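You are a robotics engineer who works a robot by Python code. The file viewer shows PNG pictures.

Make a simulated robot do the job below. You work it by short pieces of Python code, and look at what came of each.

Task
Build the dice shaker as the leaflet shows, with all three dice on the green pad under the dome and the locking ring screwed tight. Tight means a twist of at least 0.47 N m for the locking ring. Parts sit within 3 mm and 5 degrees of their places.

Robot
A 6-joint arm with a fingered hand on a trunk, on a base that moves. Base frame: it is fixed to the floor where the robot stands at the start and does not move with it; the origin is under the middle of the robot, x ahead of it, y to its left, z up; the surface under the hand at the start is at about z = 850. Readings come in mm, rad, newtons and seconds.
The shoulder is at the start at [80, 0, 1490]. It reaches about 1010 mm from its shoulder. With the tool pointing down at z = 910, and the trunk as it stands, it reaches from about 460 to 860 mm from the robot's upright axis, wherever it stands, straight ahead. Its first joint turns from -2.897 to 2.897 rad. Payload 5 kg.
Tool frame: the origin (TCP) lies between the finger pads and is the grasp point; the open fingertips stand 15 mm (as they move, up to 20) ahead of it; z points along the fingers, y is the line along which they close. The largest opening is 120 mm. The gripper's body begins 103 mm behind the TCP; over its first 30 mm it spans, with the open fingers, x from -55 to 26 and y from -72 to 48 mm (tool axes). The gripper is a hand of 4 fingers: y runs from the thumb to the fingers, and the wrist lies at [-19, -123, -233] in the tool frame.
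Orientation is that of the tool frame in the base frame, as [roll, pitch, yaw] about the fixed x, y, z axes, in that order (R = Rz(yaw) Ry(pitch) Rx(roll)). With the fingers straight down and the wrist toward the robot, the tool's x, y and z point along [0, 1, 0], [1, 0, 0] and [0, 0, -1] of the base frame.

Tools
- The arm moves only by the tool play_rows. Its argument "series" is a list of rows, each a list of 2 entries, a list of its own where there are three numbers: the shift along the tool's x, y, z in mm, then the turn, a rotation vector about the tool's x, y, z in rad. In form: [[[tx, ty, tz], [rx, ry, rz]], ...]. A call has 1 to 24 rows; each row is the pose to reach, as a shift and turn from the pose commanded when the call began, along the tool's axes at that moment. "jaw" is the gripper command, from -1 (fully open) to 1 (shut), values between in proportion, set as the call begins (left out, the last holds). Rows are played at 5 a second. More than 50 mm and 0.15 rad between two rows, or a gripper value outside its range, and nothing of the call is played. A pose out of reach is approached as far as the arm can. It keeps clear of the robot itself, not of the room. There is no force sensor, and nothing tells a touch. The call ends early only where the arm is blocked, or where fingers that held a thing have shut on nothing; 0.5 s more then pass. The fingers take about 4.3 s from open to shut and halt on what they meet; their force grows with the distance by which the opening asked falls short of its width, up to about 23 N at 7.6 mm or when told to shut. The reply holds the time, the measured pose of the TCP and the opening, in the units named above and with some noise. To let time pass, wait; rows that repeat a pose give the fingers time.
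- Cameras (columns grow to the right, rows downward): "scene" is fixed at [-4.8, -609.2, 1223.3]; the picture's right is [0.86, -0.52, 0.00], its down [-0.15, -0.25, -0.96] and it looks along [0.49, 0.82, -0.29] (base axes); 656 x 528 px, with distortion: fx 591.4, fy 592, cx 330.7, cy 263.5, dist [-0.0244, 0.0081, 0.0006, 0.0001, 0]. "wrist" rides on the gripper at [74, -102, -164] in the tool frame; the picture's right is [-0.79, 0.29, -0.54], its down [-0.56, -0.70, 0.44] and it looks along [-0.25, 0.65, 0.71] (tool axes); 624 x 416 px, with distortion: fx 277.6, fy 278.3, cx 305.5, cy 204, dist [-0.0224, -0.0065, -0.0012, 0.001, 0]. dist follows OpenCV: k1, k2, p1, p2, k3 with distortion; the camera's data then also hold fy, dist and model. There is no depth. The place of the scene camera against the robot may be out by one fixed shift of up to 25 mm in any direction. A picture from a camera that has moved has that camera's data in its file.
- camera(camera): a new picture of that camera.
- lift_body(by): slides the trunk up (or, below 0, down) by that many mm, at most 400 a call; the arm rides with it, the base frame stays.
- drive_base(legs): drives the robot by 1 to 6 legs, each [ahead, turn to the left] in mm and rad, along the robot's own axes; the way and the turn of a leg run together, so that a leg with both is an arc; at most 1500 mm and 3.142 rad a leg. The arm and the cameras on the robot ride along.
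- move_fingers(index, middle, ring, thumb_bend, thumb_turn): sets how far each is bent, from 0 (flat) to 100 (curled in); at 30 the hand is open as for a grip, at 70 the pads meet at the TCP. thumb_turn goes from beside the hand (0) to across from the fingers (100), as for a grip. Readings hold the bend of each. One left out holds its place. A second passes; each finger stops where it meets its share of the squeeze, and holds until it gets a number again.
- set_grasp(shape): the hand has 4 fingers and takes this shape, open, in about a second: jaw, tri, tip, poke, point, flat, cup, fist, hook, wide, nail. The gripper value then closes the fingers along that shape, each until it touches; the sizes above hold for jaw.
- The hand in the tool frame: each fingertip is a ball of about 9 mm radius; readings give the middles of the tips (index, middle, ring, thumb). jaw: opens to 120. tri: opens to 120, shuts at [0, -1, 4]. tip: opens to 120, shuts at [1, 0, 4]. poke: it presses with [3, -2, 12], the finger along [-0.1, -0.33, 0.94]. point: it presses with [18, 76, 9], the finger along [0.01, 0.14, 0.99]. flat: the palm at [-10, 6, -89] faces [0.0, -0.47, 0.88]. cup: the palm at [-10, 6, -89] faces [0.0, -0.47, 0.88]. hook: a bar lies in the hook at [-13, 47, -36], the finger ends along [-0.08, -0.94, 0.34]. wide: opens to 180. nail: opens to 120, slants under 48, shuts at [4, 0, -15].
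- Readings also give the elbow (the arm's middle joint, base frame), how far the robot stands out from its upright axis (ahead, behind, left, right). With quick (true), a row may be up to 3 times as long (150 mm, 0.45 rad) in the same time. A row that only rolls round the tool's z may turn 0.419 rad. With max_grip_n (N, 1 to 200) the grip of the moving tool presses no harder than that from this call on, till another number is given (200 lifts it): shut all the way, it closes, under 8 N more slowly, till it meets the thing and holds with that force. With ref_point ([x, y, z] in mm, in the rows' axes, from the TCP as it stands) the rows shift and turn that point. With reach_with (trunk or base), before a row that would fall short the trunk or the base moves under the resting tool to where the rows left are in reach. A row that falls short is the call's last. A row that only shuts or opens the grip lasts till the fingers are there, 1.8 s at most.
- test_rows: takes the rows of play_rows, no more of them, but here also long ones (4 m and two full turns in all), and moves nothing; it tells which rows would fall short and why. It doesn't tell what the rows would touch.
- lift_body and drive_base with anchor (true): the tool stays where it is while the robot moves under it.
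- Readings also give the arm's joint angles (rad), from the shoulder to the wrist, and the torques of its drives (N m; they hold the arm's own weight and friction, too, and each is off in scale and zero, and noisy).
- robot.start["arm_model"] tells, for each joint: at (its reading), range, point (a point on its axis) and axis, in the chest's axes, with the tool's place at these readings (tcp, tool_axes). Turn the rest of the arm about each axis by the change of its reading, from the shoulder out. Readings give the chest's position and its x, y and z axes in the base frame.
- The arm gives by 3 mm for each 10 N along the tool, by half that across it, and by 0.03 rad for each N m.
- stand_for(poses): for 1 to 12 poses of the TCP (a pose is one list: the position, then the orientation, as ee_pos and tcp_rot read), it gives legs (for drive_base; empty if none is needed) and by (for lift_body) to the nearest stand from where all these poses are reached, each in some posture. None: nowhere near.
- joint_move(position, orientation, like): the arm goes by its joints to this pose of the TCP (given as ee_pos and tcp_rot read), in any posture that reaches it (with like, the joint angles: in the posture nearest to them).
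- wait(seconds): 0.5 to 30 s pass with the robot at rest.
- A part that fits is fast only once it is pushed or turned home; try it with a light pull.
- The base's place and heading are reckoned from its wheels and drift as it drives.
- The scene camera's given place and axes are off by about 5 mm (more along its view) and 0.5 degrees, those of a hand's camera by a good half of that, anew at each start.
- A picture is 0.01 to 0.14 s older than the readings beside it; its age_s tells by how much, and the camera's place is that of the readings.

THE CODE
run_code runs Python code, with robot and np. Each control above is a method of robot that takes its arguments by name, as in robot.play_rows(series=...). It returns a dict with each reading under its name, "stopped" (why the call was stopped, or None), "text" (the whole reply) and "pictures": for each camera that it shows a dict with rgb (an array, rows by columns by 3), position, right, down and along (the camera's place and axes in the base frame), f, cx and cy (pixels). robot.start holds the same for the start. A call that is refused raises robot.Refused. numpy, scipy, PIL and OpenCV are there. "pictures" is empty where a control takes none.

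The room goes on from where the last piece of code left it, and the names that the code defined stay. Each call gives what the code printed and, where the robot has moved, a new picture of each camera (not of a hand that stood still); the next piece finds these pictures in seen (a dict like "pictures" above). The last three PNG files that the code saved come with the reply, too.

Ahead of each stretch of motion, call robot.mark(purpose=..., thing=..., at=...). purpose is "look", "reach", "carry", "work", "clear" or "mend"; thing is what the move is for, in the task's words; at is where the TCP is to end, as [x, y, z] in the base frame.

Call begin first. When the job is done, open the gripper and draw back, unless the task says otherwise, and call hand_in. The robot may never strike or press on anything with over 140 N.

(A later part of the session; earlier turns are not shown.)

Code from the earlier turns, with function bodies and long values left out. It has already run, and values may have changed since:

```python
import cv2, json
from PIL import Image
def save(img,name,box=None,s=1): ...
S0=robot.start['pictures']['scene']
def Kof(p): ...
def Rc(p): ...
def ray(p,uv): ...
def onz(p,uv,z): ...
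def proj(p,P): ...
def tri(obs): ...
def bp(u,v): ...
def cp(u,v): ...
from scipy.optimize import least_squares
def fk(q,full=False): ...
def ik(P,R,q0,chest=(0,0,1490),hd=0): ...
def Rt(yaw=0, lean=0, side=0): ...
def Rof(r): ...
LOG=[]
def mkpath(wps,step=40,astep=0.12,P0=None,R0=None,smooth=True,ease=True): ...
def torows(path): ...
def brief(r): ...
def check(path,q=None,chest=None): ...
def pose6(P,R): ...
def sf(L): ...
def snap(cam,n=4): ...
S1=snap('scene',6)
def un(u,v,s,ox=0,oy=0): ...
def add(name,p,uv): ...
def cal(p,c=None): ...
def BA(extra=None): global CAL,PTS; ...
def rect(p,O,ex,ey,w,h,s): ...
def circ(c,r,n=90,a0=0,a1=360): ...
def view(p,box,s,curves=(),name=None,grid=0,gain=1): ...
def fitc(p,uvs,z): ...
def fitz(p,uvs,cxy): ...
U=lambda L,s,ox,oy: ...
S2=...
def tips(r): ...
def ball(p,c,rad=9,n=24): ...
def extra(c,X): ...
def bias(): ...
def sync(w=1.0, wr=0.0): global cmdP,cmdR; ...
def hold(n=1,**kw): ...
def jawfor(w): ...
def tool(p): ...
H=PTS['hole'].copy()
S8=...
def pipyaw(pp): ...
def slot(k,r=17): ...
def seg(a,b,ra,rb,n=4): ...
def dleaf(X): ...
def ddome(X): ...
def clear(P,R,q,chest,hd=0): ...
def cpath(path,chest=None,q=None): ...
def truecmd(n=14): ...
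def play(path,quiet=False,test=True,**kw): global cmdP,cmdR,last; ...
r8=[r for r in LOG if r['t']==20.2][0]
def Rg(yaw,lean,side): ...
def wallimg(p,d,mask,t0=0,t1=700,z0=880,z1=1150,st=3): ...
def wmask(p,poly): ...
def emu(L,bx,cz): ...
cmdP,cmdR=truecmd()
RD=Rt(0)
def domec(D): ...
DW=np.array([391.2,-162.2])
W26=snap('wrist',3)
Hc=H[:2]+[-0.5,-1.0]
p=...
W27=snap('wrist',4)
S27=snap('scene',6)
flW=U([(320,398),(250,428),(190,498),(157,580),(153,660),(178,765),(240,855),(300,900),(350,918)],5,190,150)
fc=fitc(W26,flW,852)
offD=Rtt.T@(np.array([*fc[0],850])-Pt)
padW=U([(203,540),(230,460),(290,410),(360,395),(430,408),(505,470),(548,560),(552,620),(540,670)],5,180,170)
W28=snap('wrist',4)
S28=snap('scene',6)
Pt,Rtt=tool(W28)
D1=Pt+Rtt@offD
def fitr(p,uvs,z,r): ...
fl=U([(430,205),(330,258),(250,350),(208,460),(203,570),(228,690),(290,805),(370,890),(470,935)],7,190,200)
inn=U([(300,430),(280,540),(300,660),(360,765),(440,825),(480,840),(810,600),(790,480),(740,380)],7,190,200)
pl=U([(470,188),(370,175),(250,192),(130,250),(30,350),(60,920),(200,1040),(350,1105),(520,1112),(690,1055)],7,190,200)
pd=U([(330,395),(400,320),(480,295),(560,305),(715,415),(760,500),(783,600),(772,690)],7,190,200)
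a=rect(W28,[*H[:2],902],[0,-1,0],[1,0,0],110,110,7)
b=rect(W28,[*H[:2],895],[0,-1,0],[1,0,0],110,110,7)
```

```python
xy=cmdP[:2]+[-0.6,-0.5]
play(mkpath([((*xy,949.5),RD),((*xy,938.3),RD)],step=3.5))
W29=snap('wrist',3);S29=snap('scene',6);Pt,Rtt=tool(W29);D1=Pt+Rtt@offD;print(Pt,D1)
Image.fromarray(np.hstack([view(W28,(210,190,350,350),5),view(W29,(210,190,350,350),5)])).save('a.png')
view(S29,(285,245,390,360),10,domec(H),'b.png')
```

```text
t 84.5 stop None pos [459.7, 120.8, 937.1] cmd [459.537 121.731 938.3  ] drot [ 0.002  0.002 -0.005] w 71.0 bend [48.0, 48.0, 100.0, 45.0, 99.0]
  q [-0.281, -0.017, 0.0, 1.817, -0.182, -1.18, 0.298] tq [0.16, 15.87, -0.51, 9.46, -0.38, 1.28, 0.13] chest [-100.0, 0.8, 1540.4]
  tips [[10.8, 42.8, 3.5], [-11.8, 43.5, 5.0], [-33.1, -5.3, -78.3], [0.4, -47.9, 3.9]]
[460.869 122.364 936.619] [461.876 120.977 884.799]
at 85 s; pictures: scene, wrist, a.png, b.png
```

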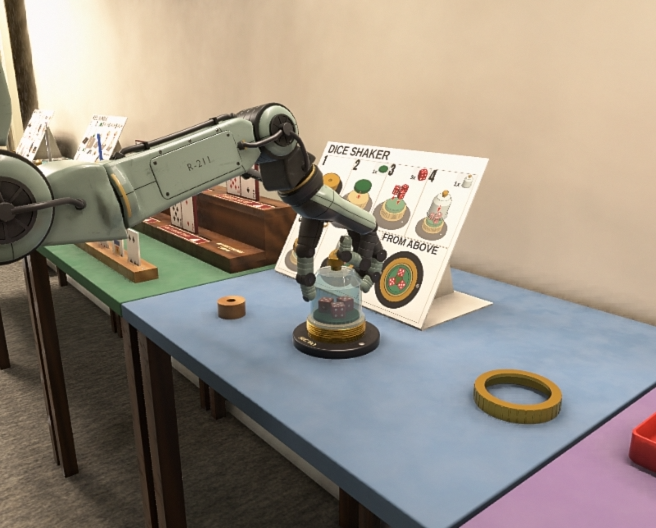

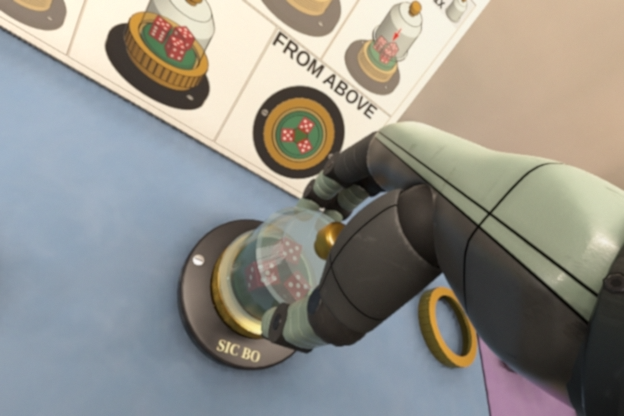

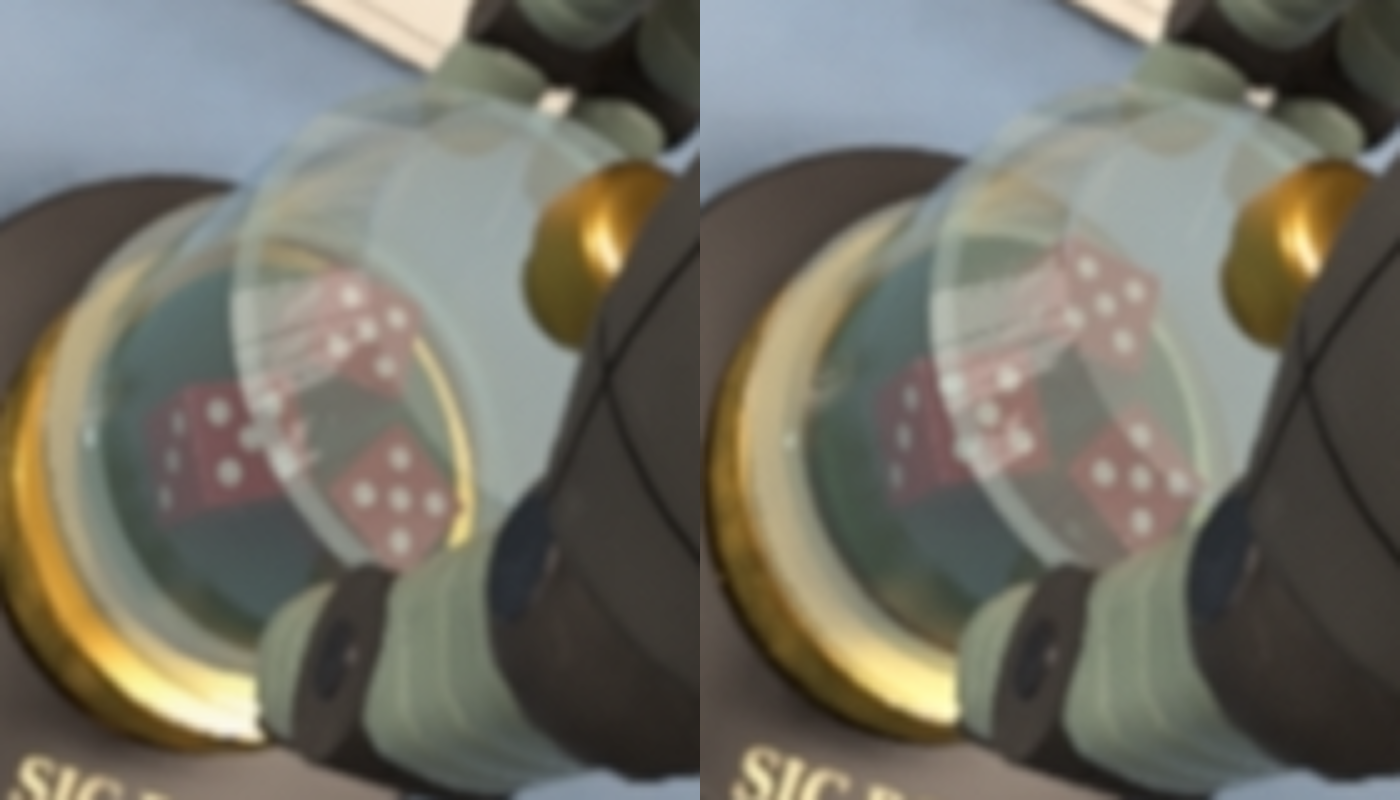

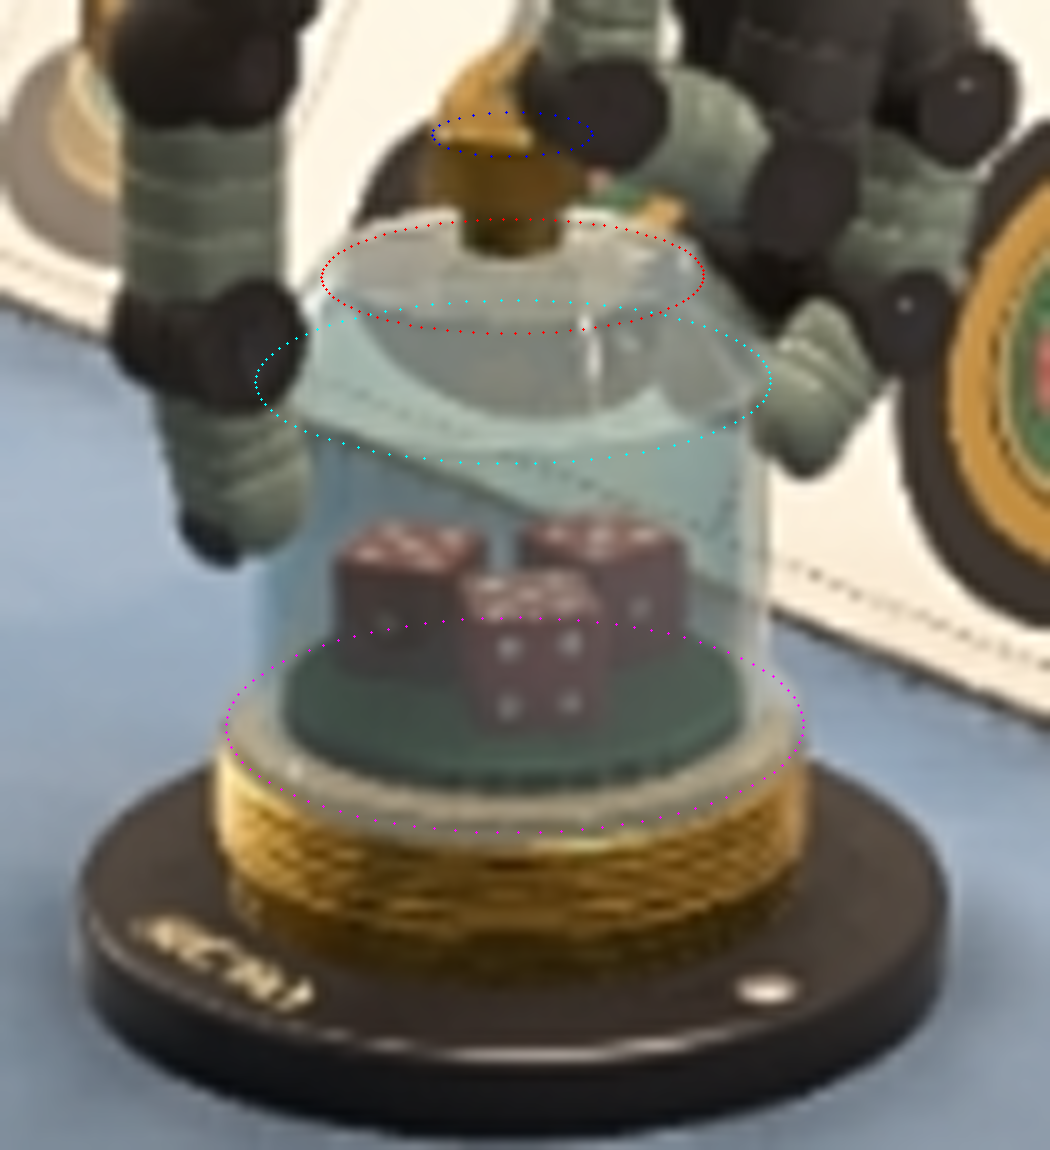

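```python
def domeT(c=(-7,0),zb=5):
    return [circ((c[0],c[1],zb-57.5),39.3,50),circ((c[0],c[1],zb-74),28.8,50),circ((c[0],c[1],zb-96),11,30),circ((c[0],c[1],zb-6),53,70)]
def inw(r,Cs): return [np.array(r['ee_pos'])+np.array(C)@Rof(r).T for C in Cs]
palm=[np.array([[-10,6+0.88*t,-89+0.47*t] for t in np.linspace(-40,25,20)])]
view(S0,(500,0,656,165),6,inw(robot.start,domeT()+palm),'a.png',gain=1.8)
view(S1,(310,70,470,245),6,inw(LOG[0],domeT()+palm),'b.png',gain=1.8)
Image.fromarray(np.hstack([view(S8,(120,185,215,300),8,inw(r8,domeT()[2:3]+palm),gain=1.8),view(S2,(180,170,285,285),8,inw(LOG[1],domeT()[2:3]+palm),gain=1.8)])).save('c.png')
```

```text
at 85 s; pictures: a.png, b.png, c.png
```

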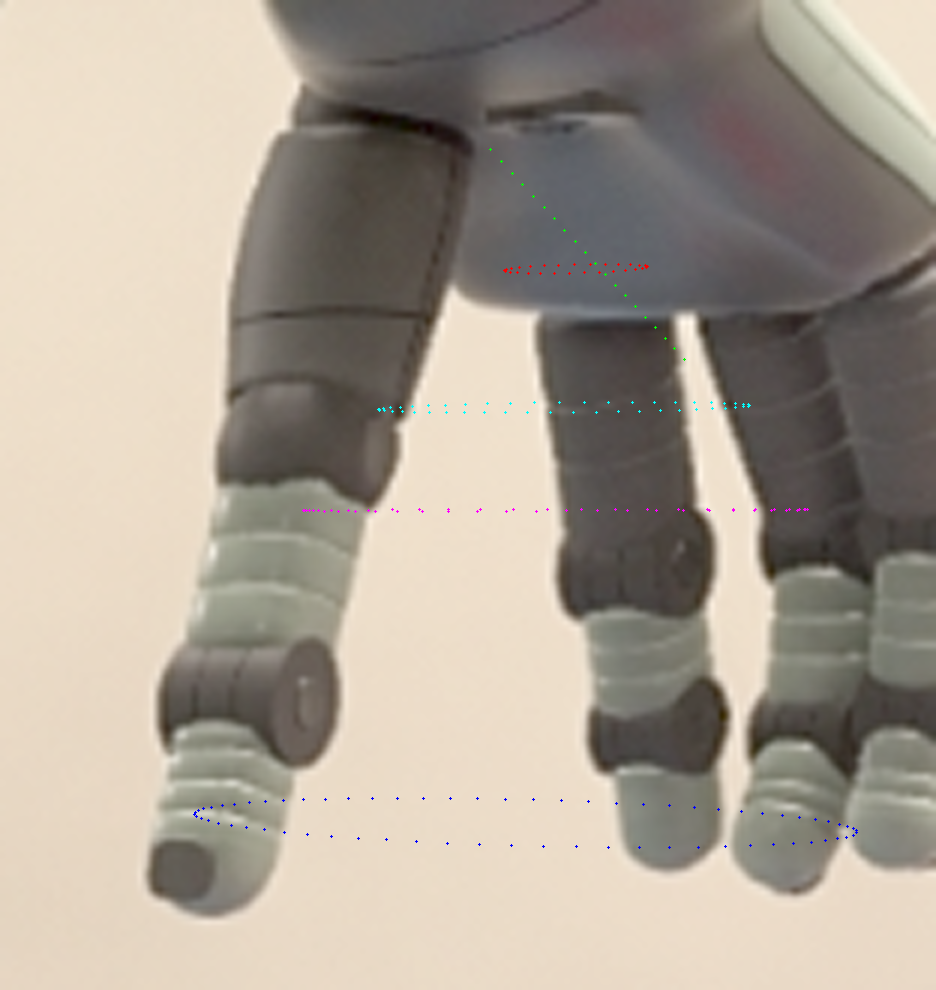

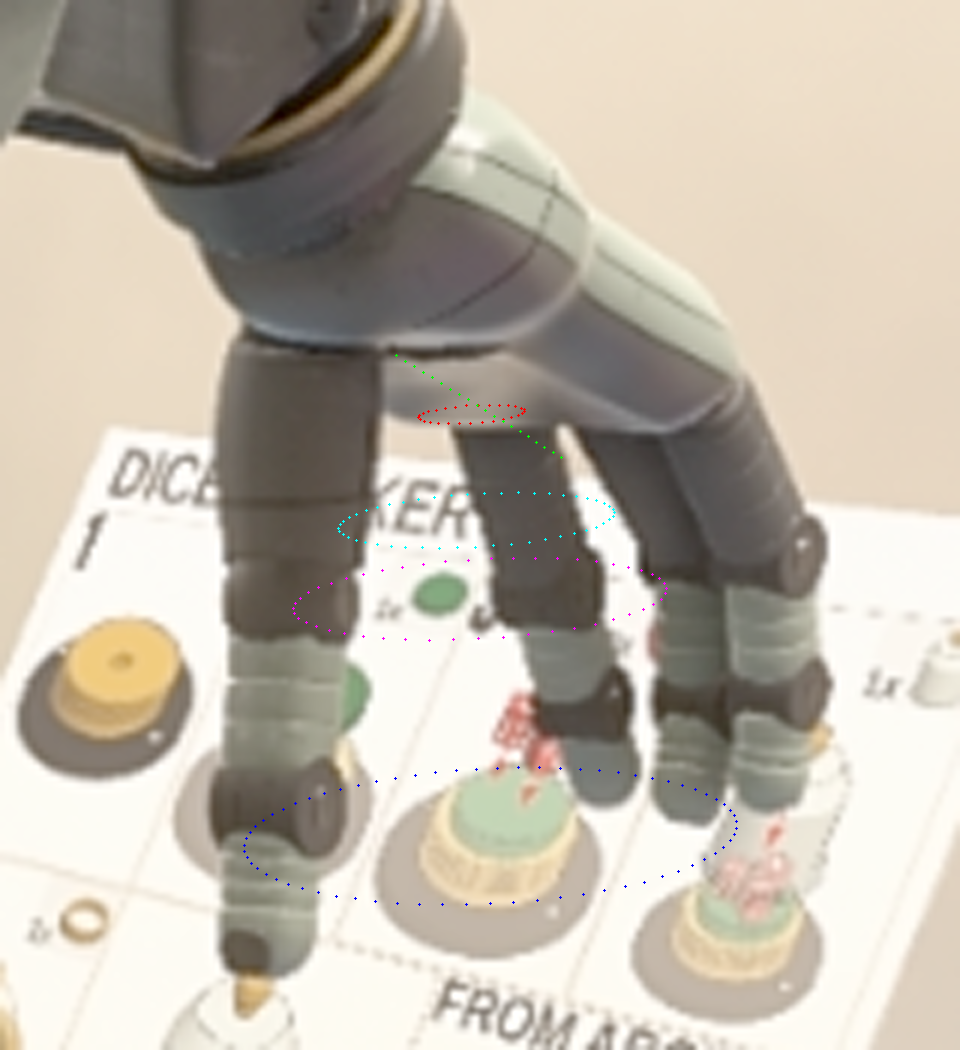

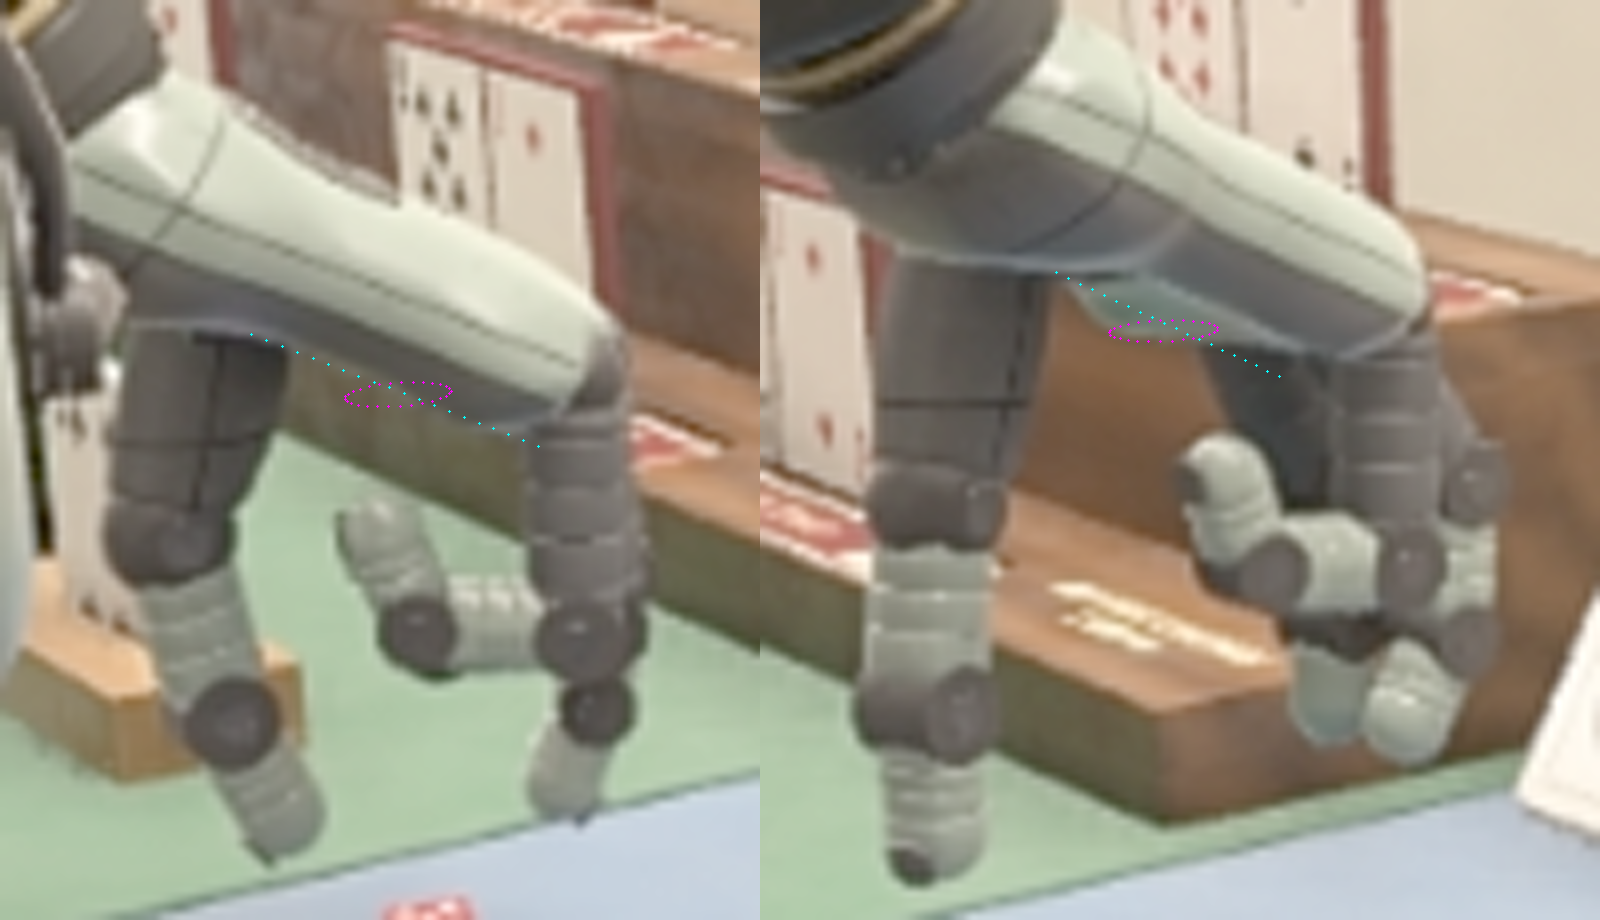

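```python
robot.mark(purpose='clear',thing='dome',at=[465,20,1005])
hold(1,jaw=jawfor(100),quiet=True)
play(mkpath([((xy[0],xy[1],965),RD,16),((xy[0],xy[1]-30,998),RD,30),((470,20,1000),Rt(5),40)]),jaw=-1,quiet=True)
W30=snap('wrist',3);S30=snap('scene',6)
RG=np.array([549.5,-160.])
robot.mark(purpose='reach',thing='locking ring',at=[*RG,868])
last=robot.set_grasp(shape='wide');print(last['grip_width'],last['fingertips'])
def jawW(w): return float(np.clip(1-w/90.,-1,1))
RR=Rg(25,1,6);CT=np.array([-7.,-3.,0.])
g=np.array([*RG,905.])-RR@CT
p=mkpath([((535,-125,950),RR,36),(g,RR,22)]);cpath(p[::3])
play(p,jaw=jawW(130))
W31=snap('wrist',3);S31=snap('scene',6);print(tool(W31)[0])
def ringc(c,ztop): return [circ((*c[:2],ztop),53),circ((*c[:2],ztop),40.6),circ((*c[:2],ztop-18),53)]
view(W31,(190,170,390,390),5,ringc(RG,868),'a.png')
view(S31,(430,270,620,440),6,ringc(RG,868)+[ball(S31,c) for c in tips(last)],'b.png')
view(S31,(285,245,390,360),10,domec(H),'c.png')
```

```text
179.4 [[7.6, 97.5, -17.5], [-14.2, 98.2, -17.7], [-35.7, 93.3, -18.6], [0.3, -100.0, -17.9]]
[476.   6. 995.] [ 0.08  0.03  1.94  0.13 -1.33 -0.19] {'e': 0.0, 'hand': 151, 'cam': 320, 'arm': 358, 'wall': 378, 'dome': 126, 'elbow': [29.0, -3.0, 1135.0]}
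[514. -77. 967.] [ 0.34  0.19  1.64  0.44 -1.34 -0.63] {'e': 0.0, 'hand': 166, 'cam': 311, 'arm': 359, 'wall': 347, 'dome': 63, 'elbow': [87.0, -37.0, 1148.0]}
[ 542. -138.  930.] [ 0.46  0.35  1.29  0.59 -1.3  -0.92] {'e': 0.0, 'hand': 197, 'cam': 316, 'arm': 373, 'wall': 323, 'dome': 52, 'elbow': [139.0, -78.0, 1172.0]}
t 90.8 stop None pos [550.4, -152.2, 906.2] cmd [ 549.279 -152.428  905.784] drot [-0.002  0.    -0.002] w 129.1 bend [29.0, 28.0, 28.0, 37.0, 97.0]
  q [0.475, 0.396, 0.0, 1.155, 0.602, -1.237, -0.986] tq [-0.39, 26.88, -0.41, 8.48, 1.19, 0.57, 0.13] chest [-100.1, 0.6, 1540.4]
  tips [[8.2, 73.2, 1.4], [-14.1, 74.3, 1.8], [-35.0, 75.5, -2.7], [-0.3, -75.4, 0.3]]
[ 550.44  -150.806  904.843]
at 91 s; pictures: scene, wrist, a.png, b.png, c.png
```

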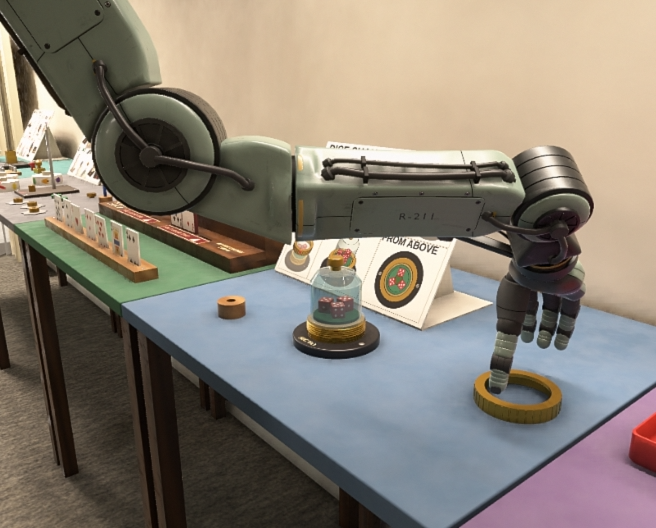

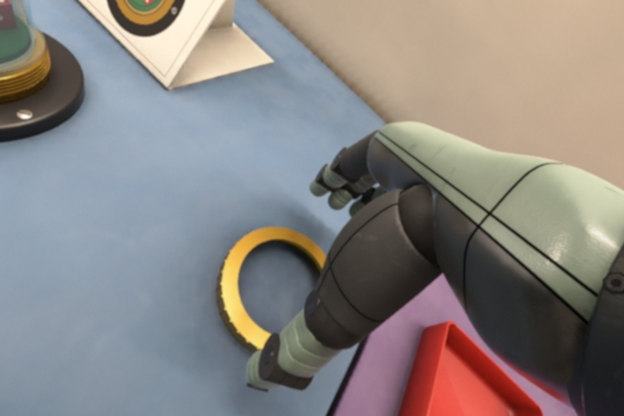

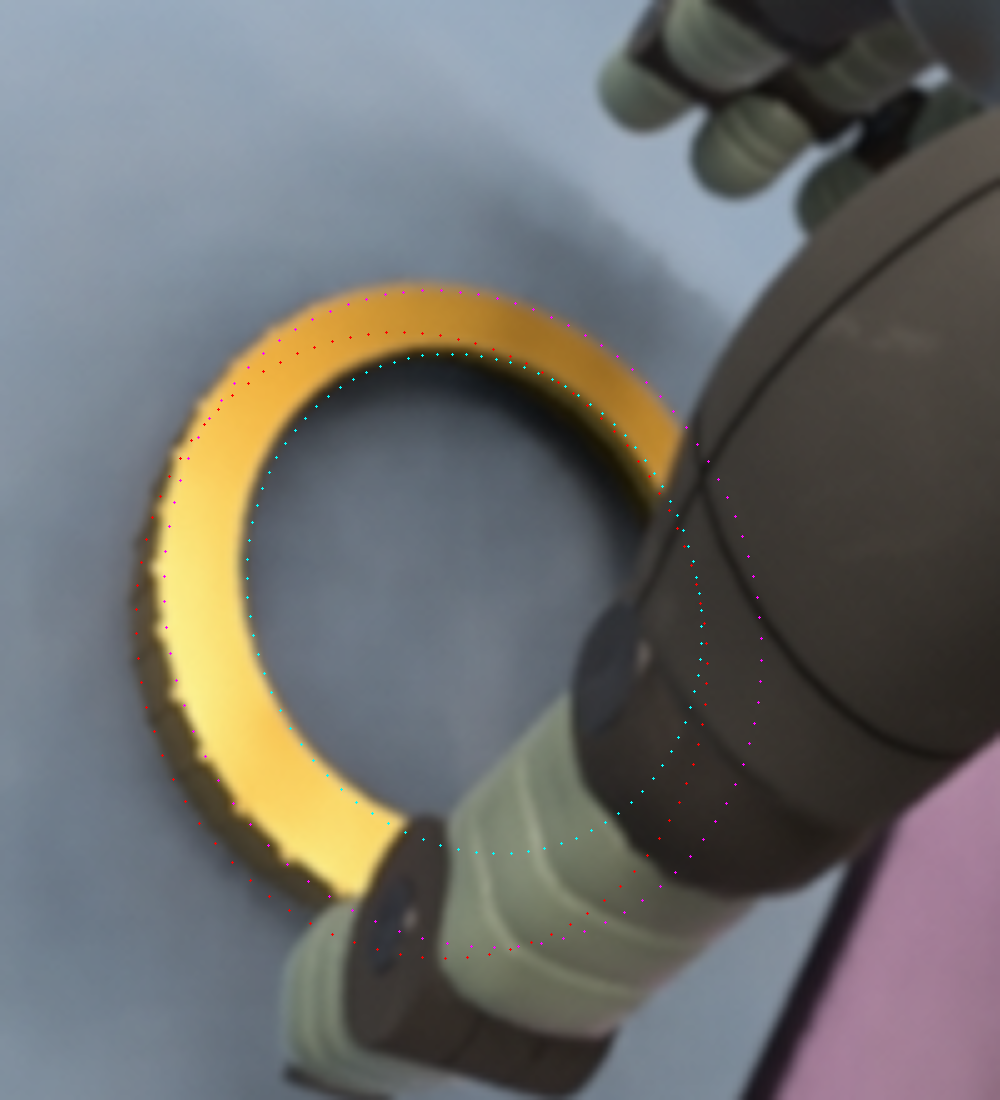

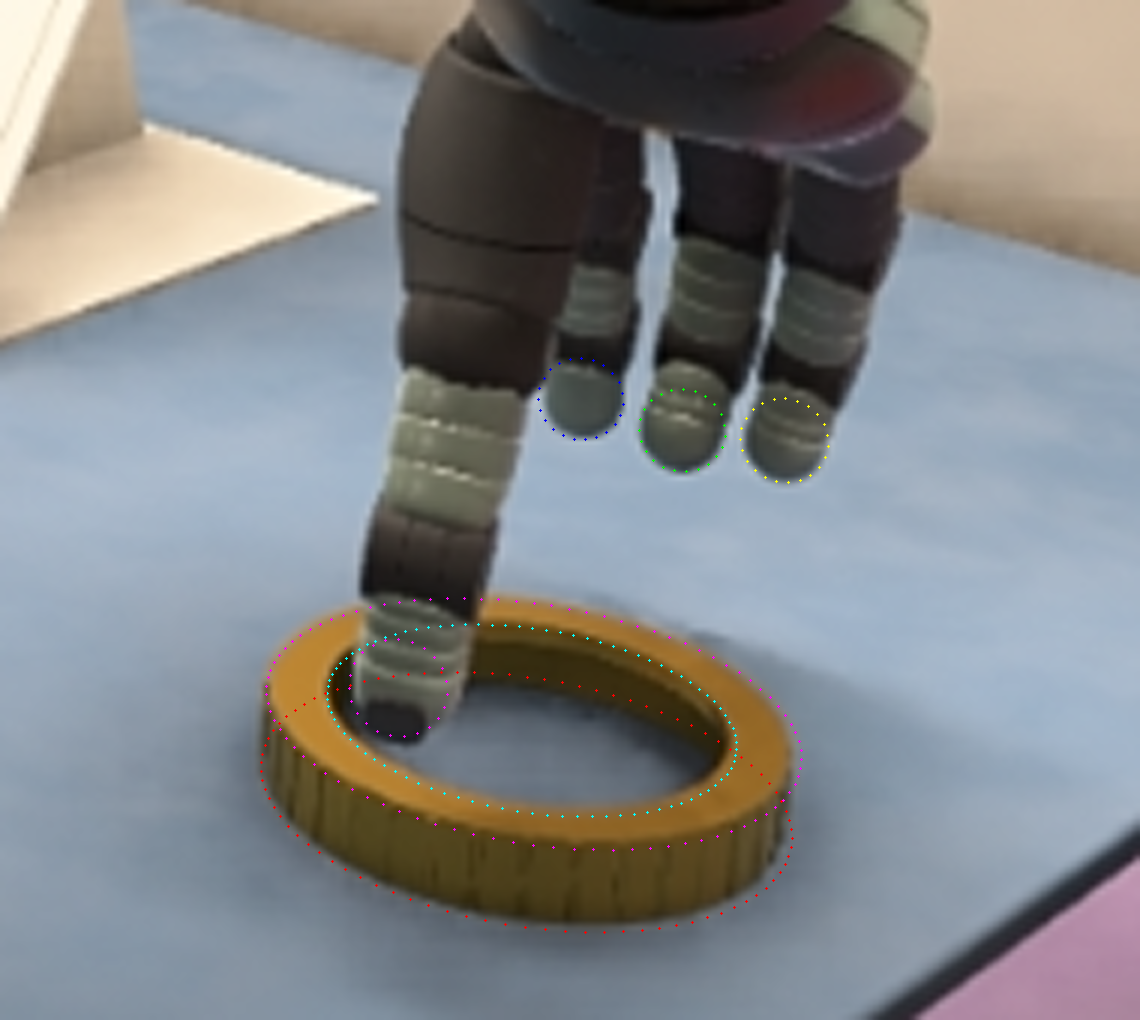

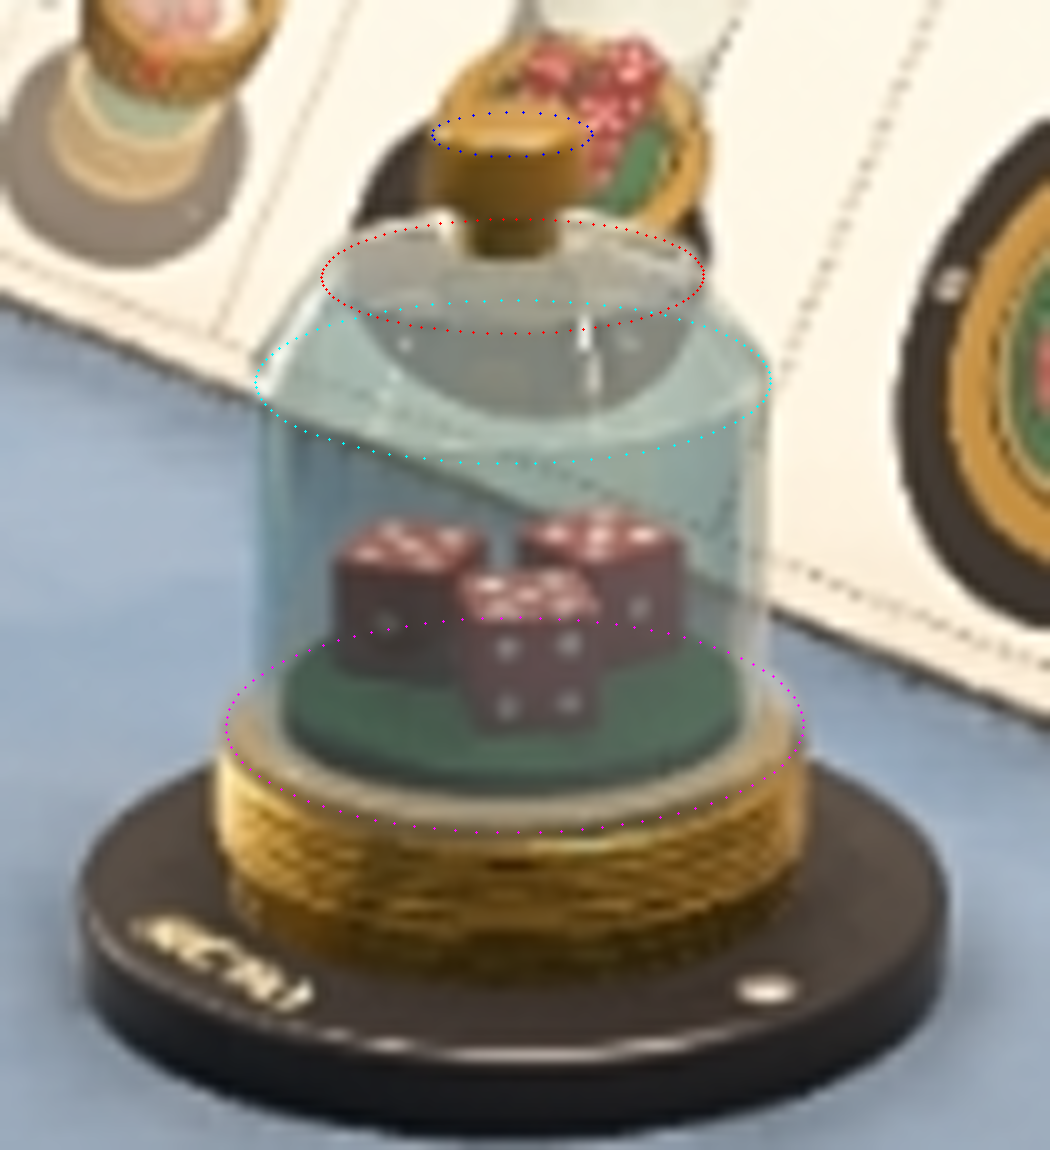

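```python
inW=U([(408,822),(340,785),(275,710),(243,610),(243,510),(280,425),(350,365),(440,346),(530,367),(600,415),(655,485)],5,190,170)
for z in (866,867,868): print(z,fitc(W31,inW,z))
print(fitc(W31,U([(350,897),(245,820),(175,695),(153,570),(175,460),(265,335),(340,293),(430,280),(520,298),(600,345),(680,425)],5,190,170),867))
c=fitc(W31,inW,867.3)[0];Pt,_=tool(W31)
RGc=c+0.5*(cmdP-Pt)[:2];print(RGc)
CT=np.array([-7.,-2.,0.])
g=np.array([*RGc,867.])-RR@CT;print(g)
play(mkpath([(g,RR)],step=11),jaw=jawW(122));print(tips(last))
W32=snap('wrist',3);S32=snap('scene',4);print(tool(W32)[0])
view(W32,(200,160,400,380),5,ringc(c,868),'a.png')
view(S32,(450,320,590,440),8,[ball(S32,c_) for c_ in tips(last)],'b.png')
```

```text
866 (array([ 550.2, -157.5]), np.float64(40.54), np.float64(0.2))
867 (array([ 549.6, -157.4]), np.float64(40.35), np.float64(0.2))
868 (array([ 549. , -157.4]), np.float64(40.15), np.float64(0.2))
(array([ 549.8, -157.4]), np.float64(52.91), np.float64(0.24))
[ 548.819 -158.211]
[ 547.691 -151.06   867.766]
t 92.1 stop None pos [548.3, -149.2, 867.0] cmd [ 547.691 -151.06   867.766] drot [-0.003  0.002 -0.002] w 114.0 bend [30.0, 30.0, 30.0, 35.0, 97.0]
  q [0.473, 0.412, 0.0, 1.016, 0.63, -1.136, -1.061] tq [0.41, 27.27, -0.3, 8.59, 1.25, 0.48, 0.03] chest [-100.3, 0.7, 1540.4]
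  tips [[8.0, 68.9, 3.9], [-13.6, 69.5, 4.1], [-34.7, 70.0, -0.5], [-0.1, -71.0, 2.2]]
[[ 607.379 -112.705  864.944]
 [ 616.956 -131.925  862.533]
 [ 626.377 -151.213  864.946]
 [ 483.826 -178.841  863.771]]
[ 548.37  -150.666  867.687]
at 97 s; pictures: scene, wrist, a.png, b.png
```

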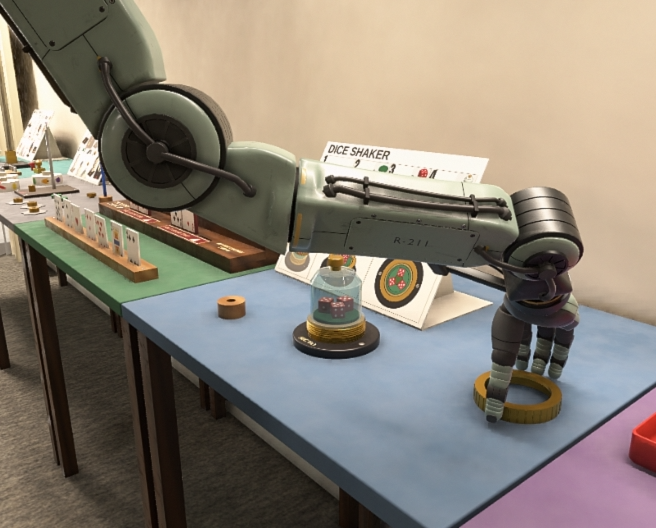

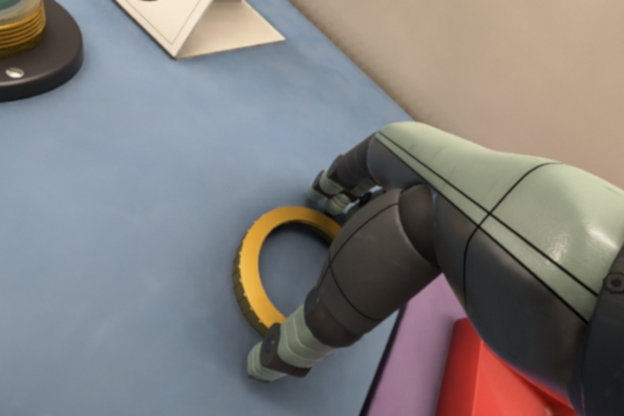

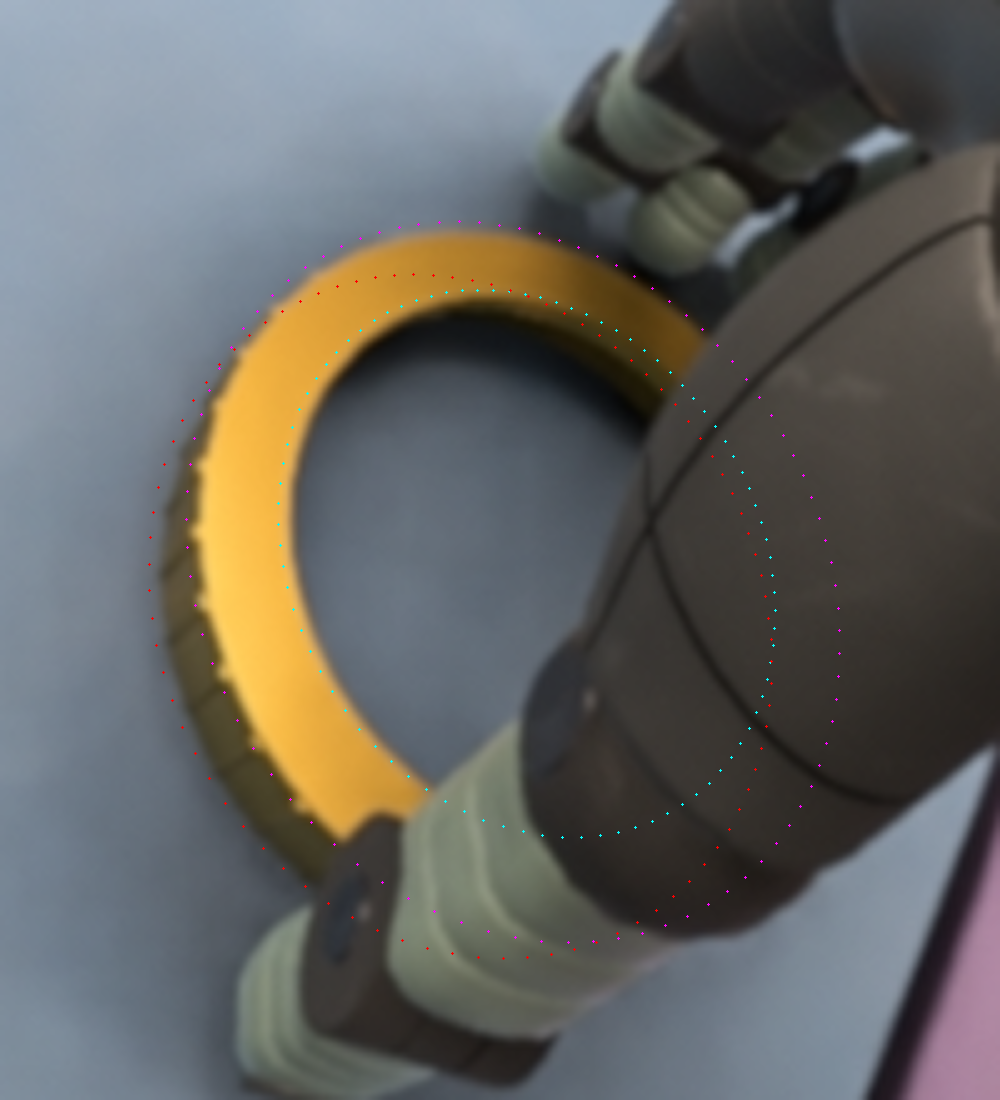

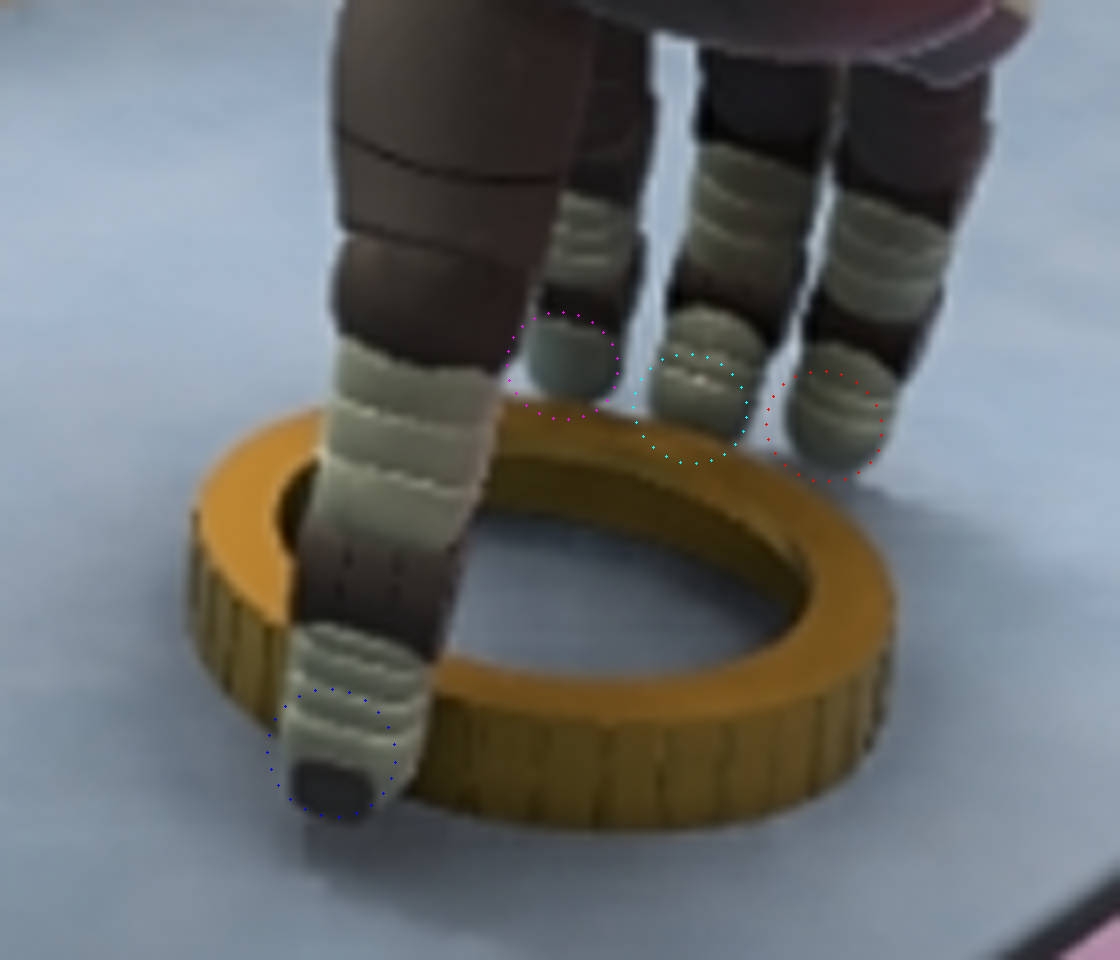

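```python
hold(1,jaw=jawW(82),max_grip_n=200);print(tips(last))
W33=snap('wrist',2);S33=snap('scene',2);print(tool(W33)[0])
view(W33,(200,160,400,380),5,ringc(c,867),'a.png')
view(S33,(450,320,590,440),8,[ball(S33,c_) for c_ in tips(last)],'b.png')
```

```text
t 100.5 stop None pos [548.3, -149.5, 867.2] cmd [ 547.691 -151.06   867.766] drot [-0.003  0.001 -0.003] w 98.6 bend [36.0, 35.0, 39.0, 41.0, 98.0]
  q [0.475, 0.41, 0.0, 1.019, 0.628, -1.136, -1.061] tq [0.43, 27.58, -0.37, 8.23, 1.25, 0.43, -0.02] chest [-99.9, 0.8, 1540.4]
  tips [[6.9, 59.0, 6.5], [-15.0, 61.0, 5.5], [-35.1, 55.3, -0.3], [0.8, -54.5, 4.7]]
[[ 598.815 -117.948  862.352]
 [ 609.806 -136.984  861.148]
 [ 613.189 -158.09   864.782]
 [ 498.336 -171.109  861.761]]
[ 548.166 -150.772  867.558]
at 101 s; pictures: scene, wrist, a.png, b.png
```

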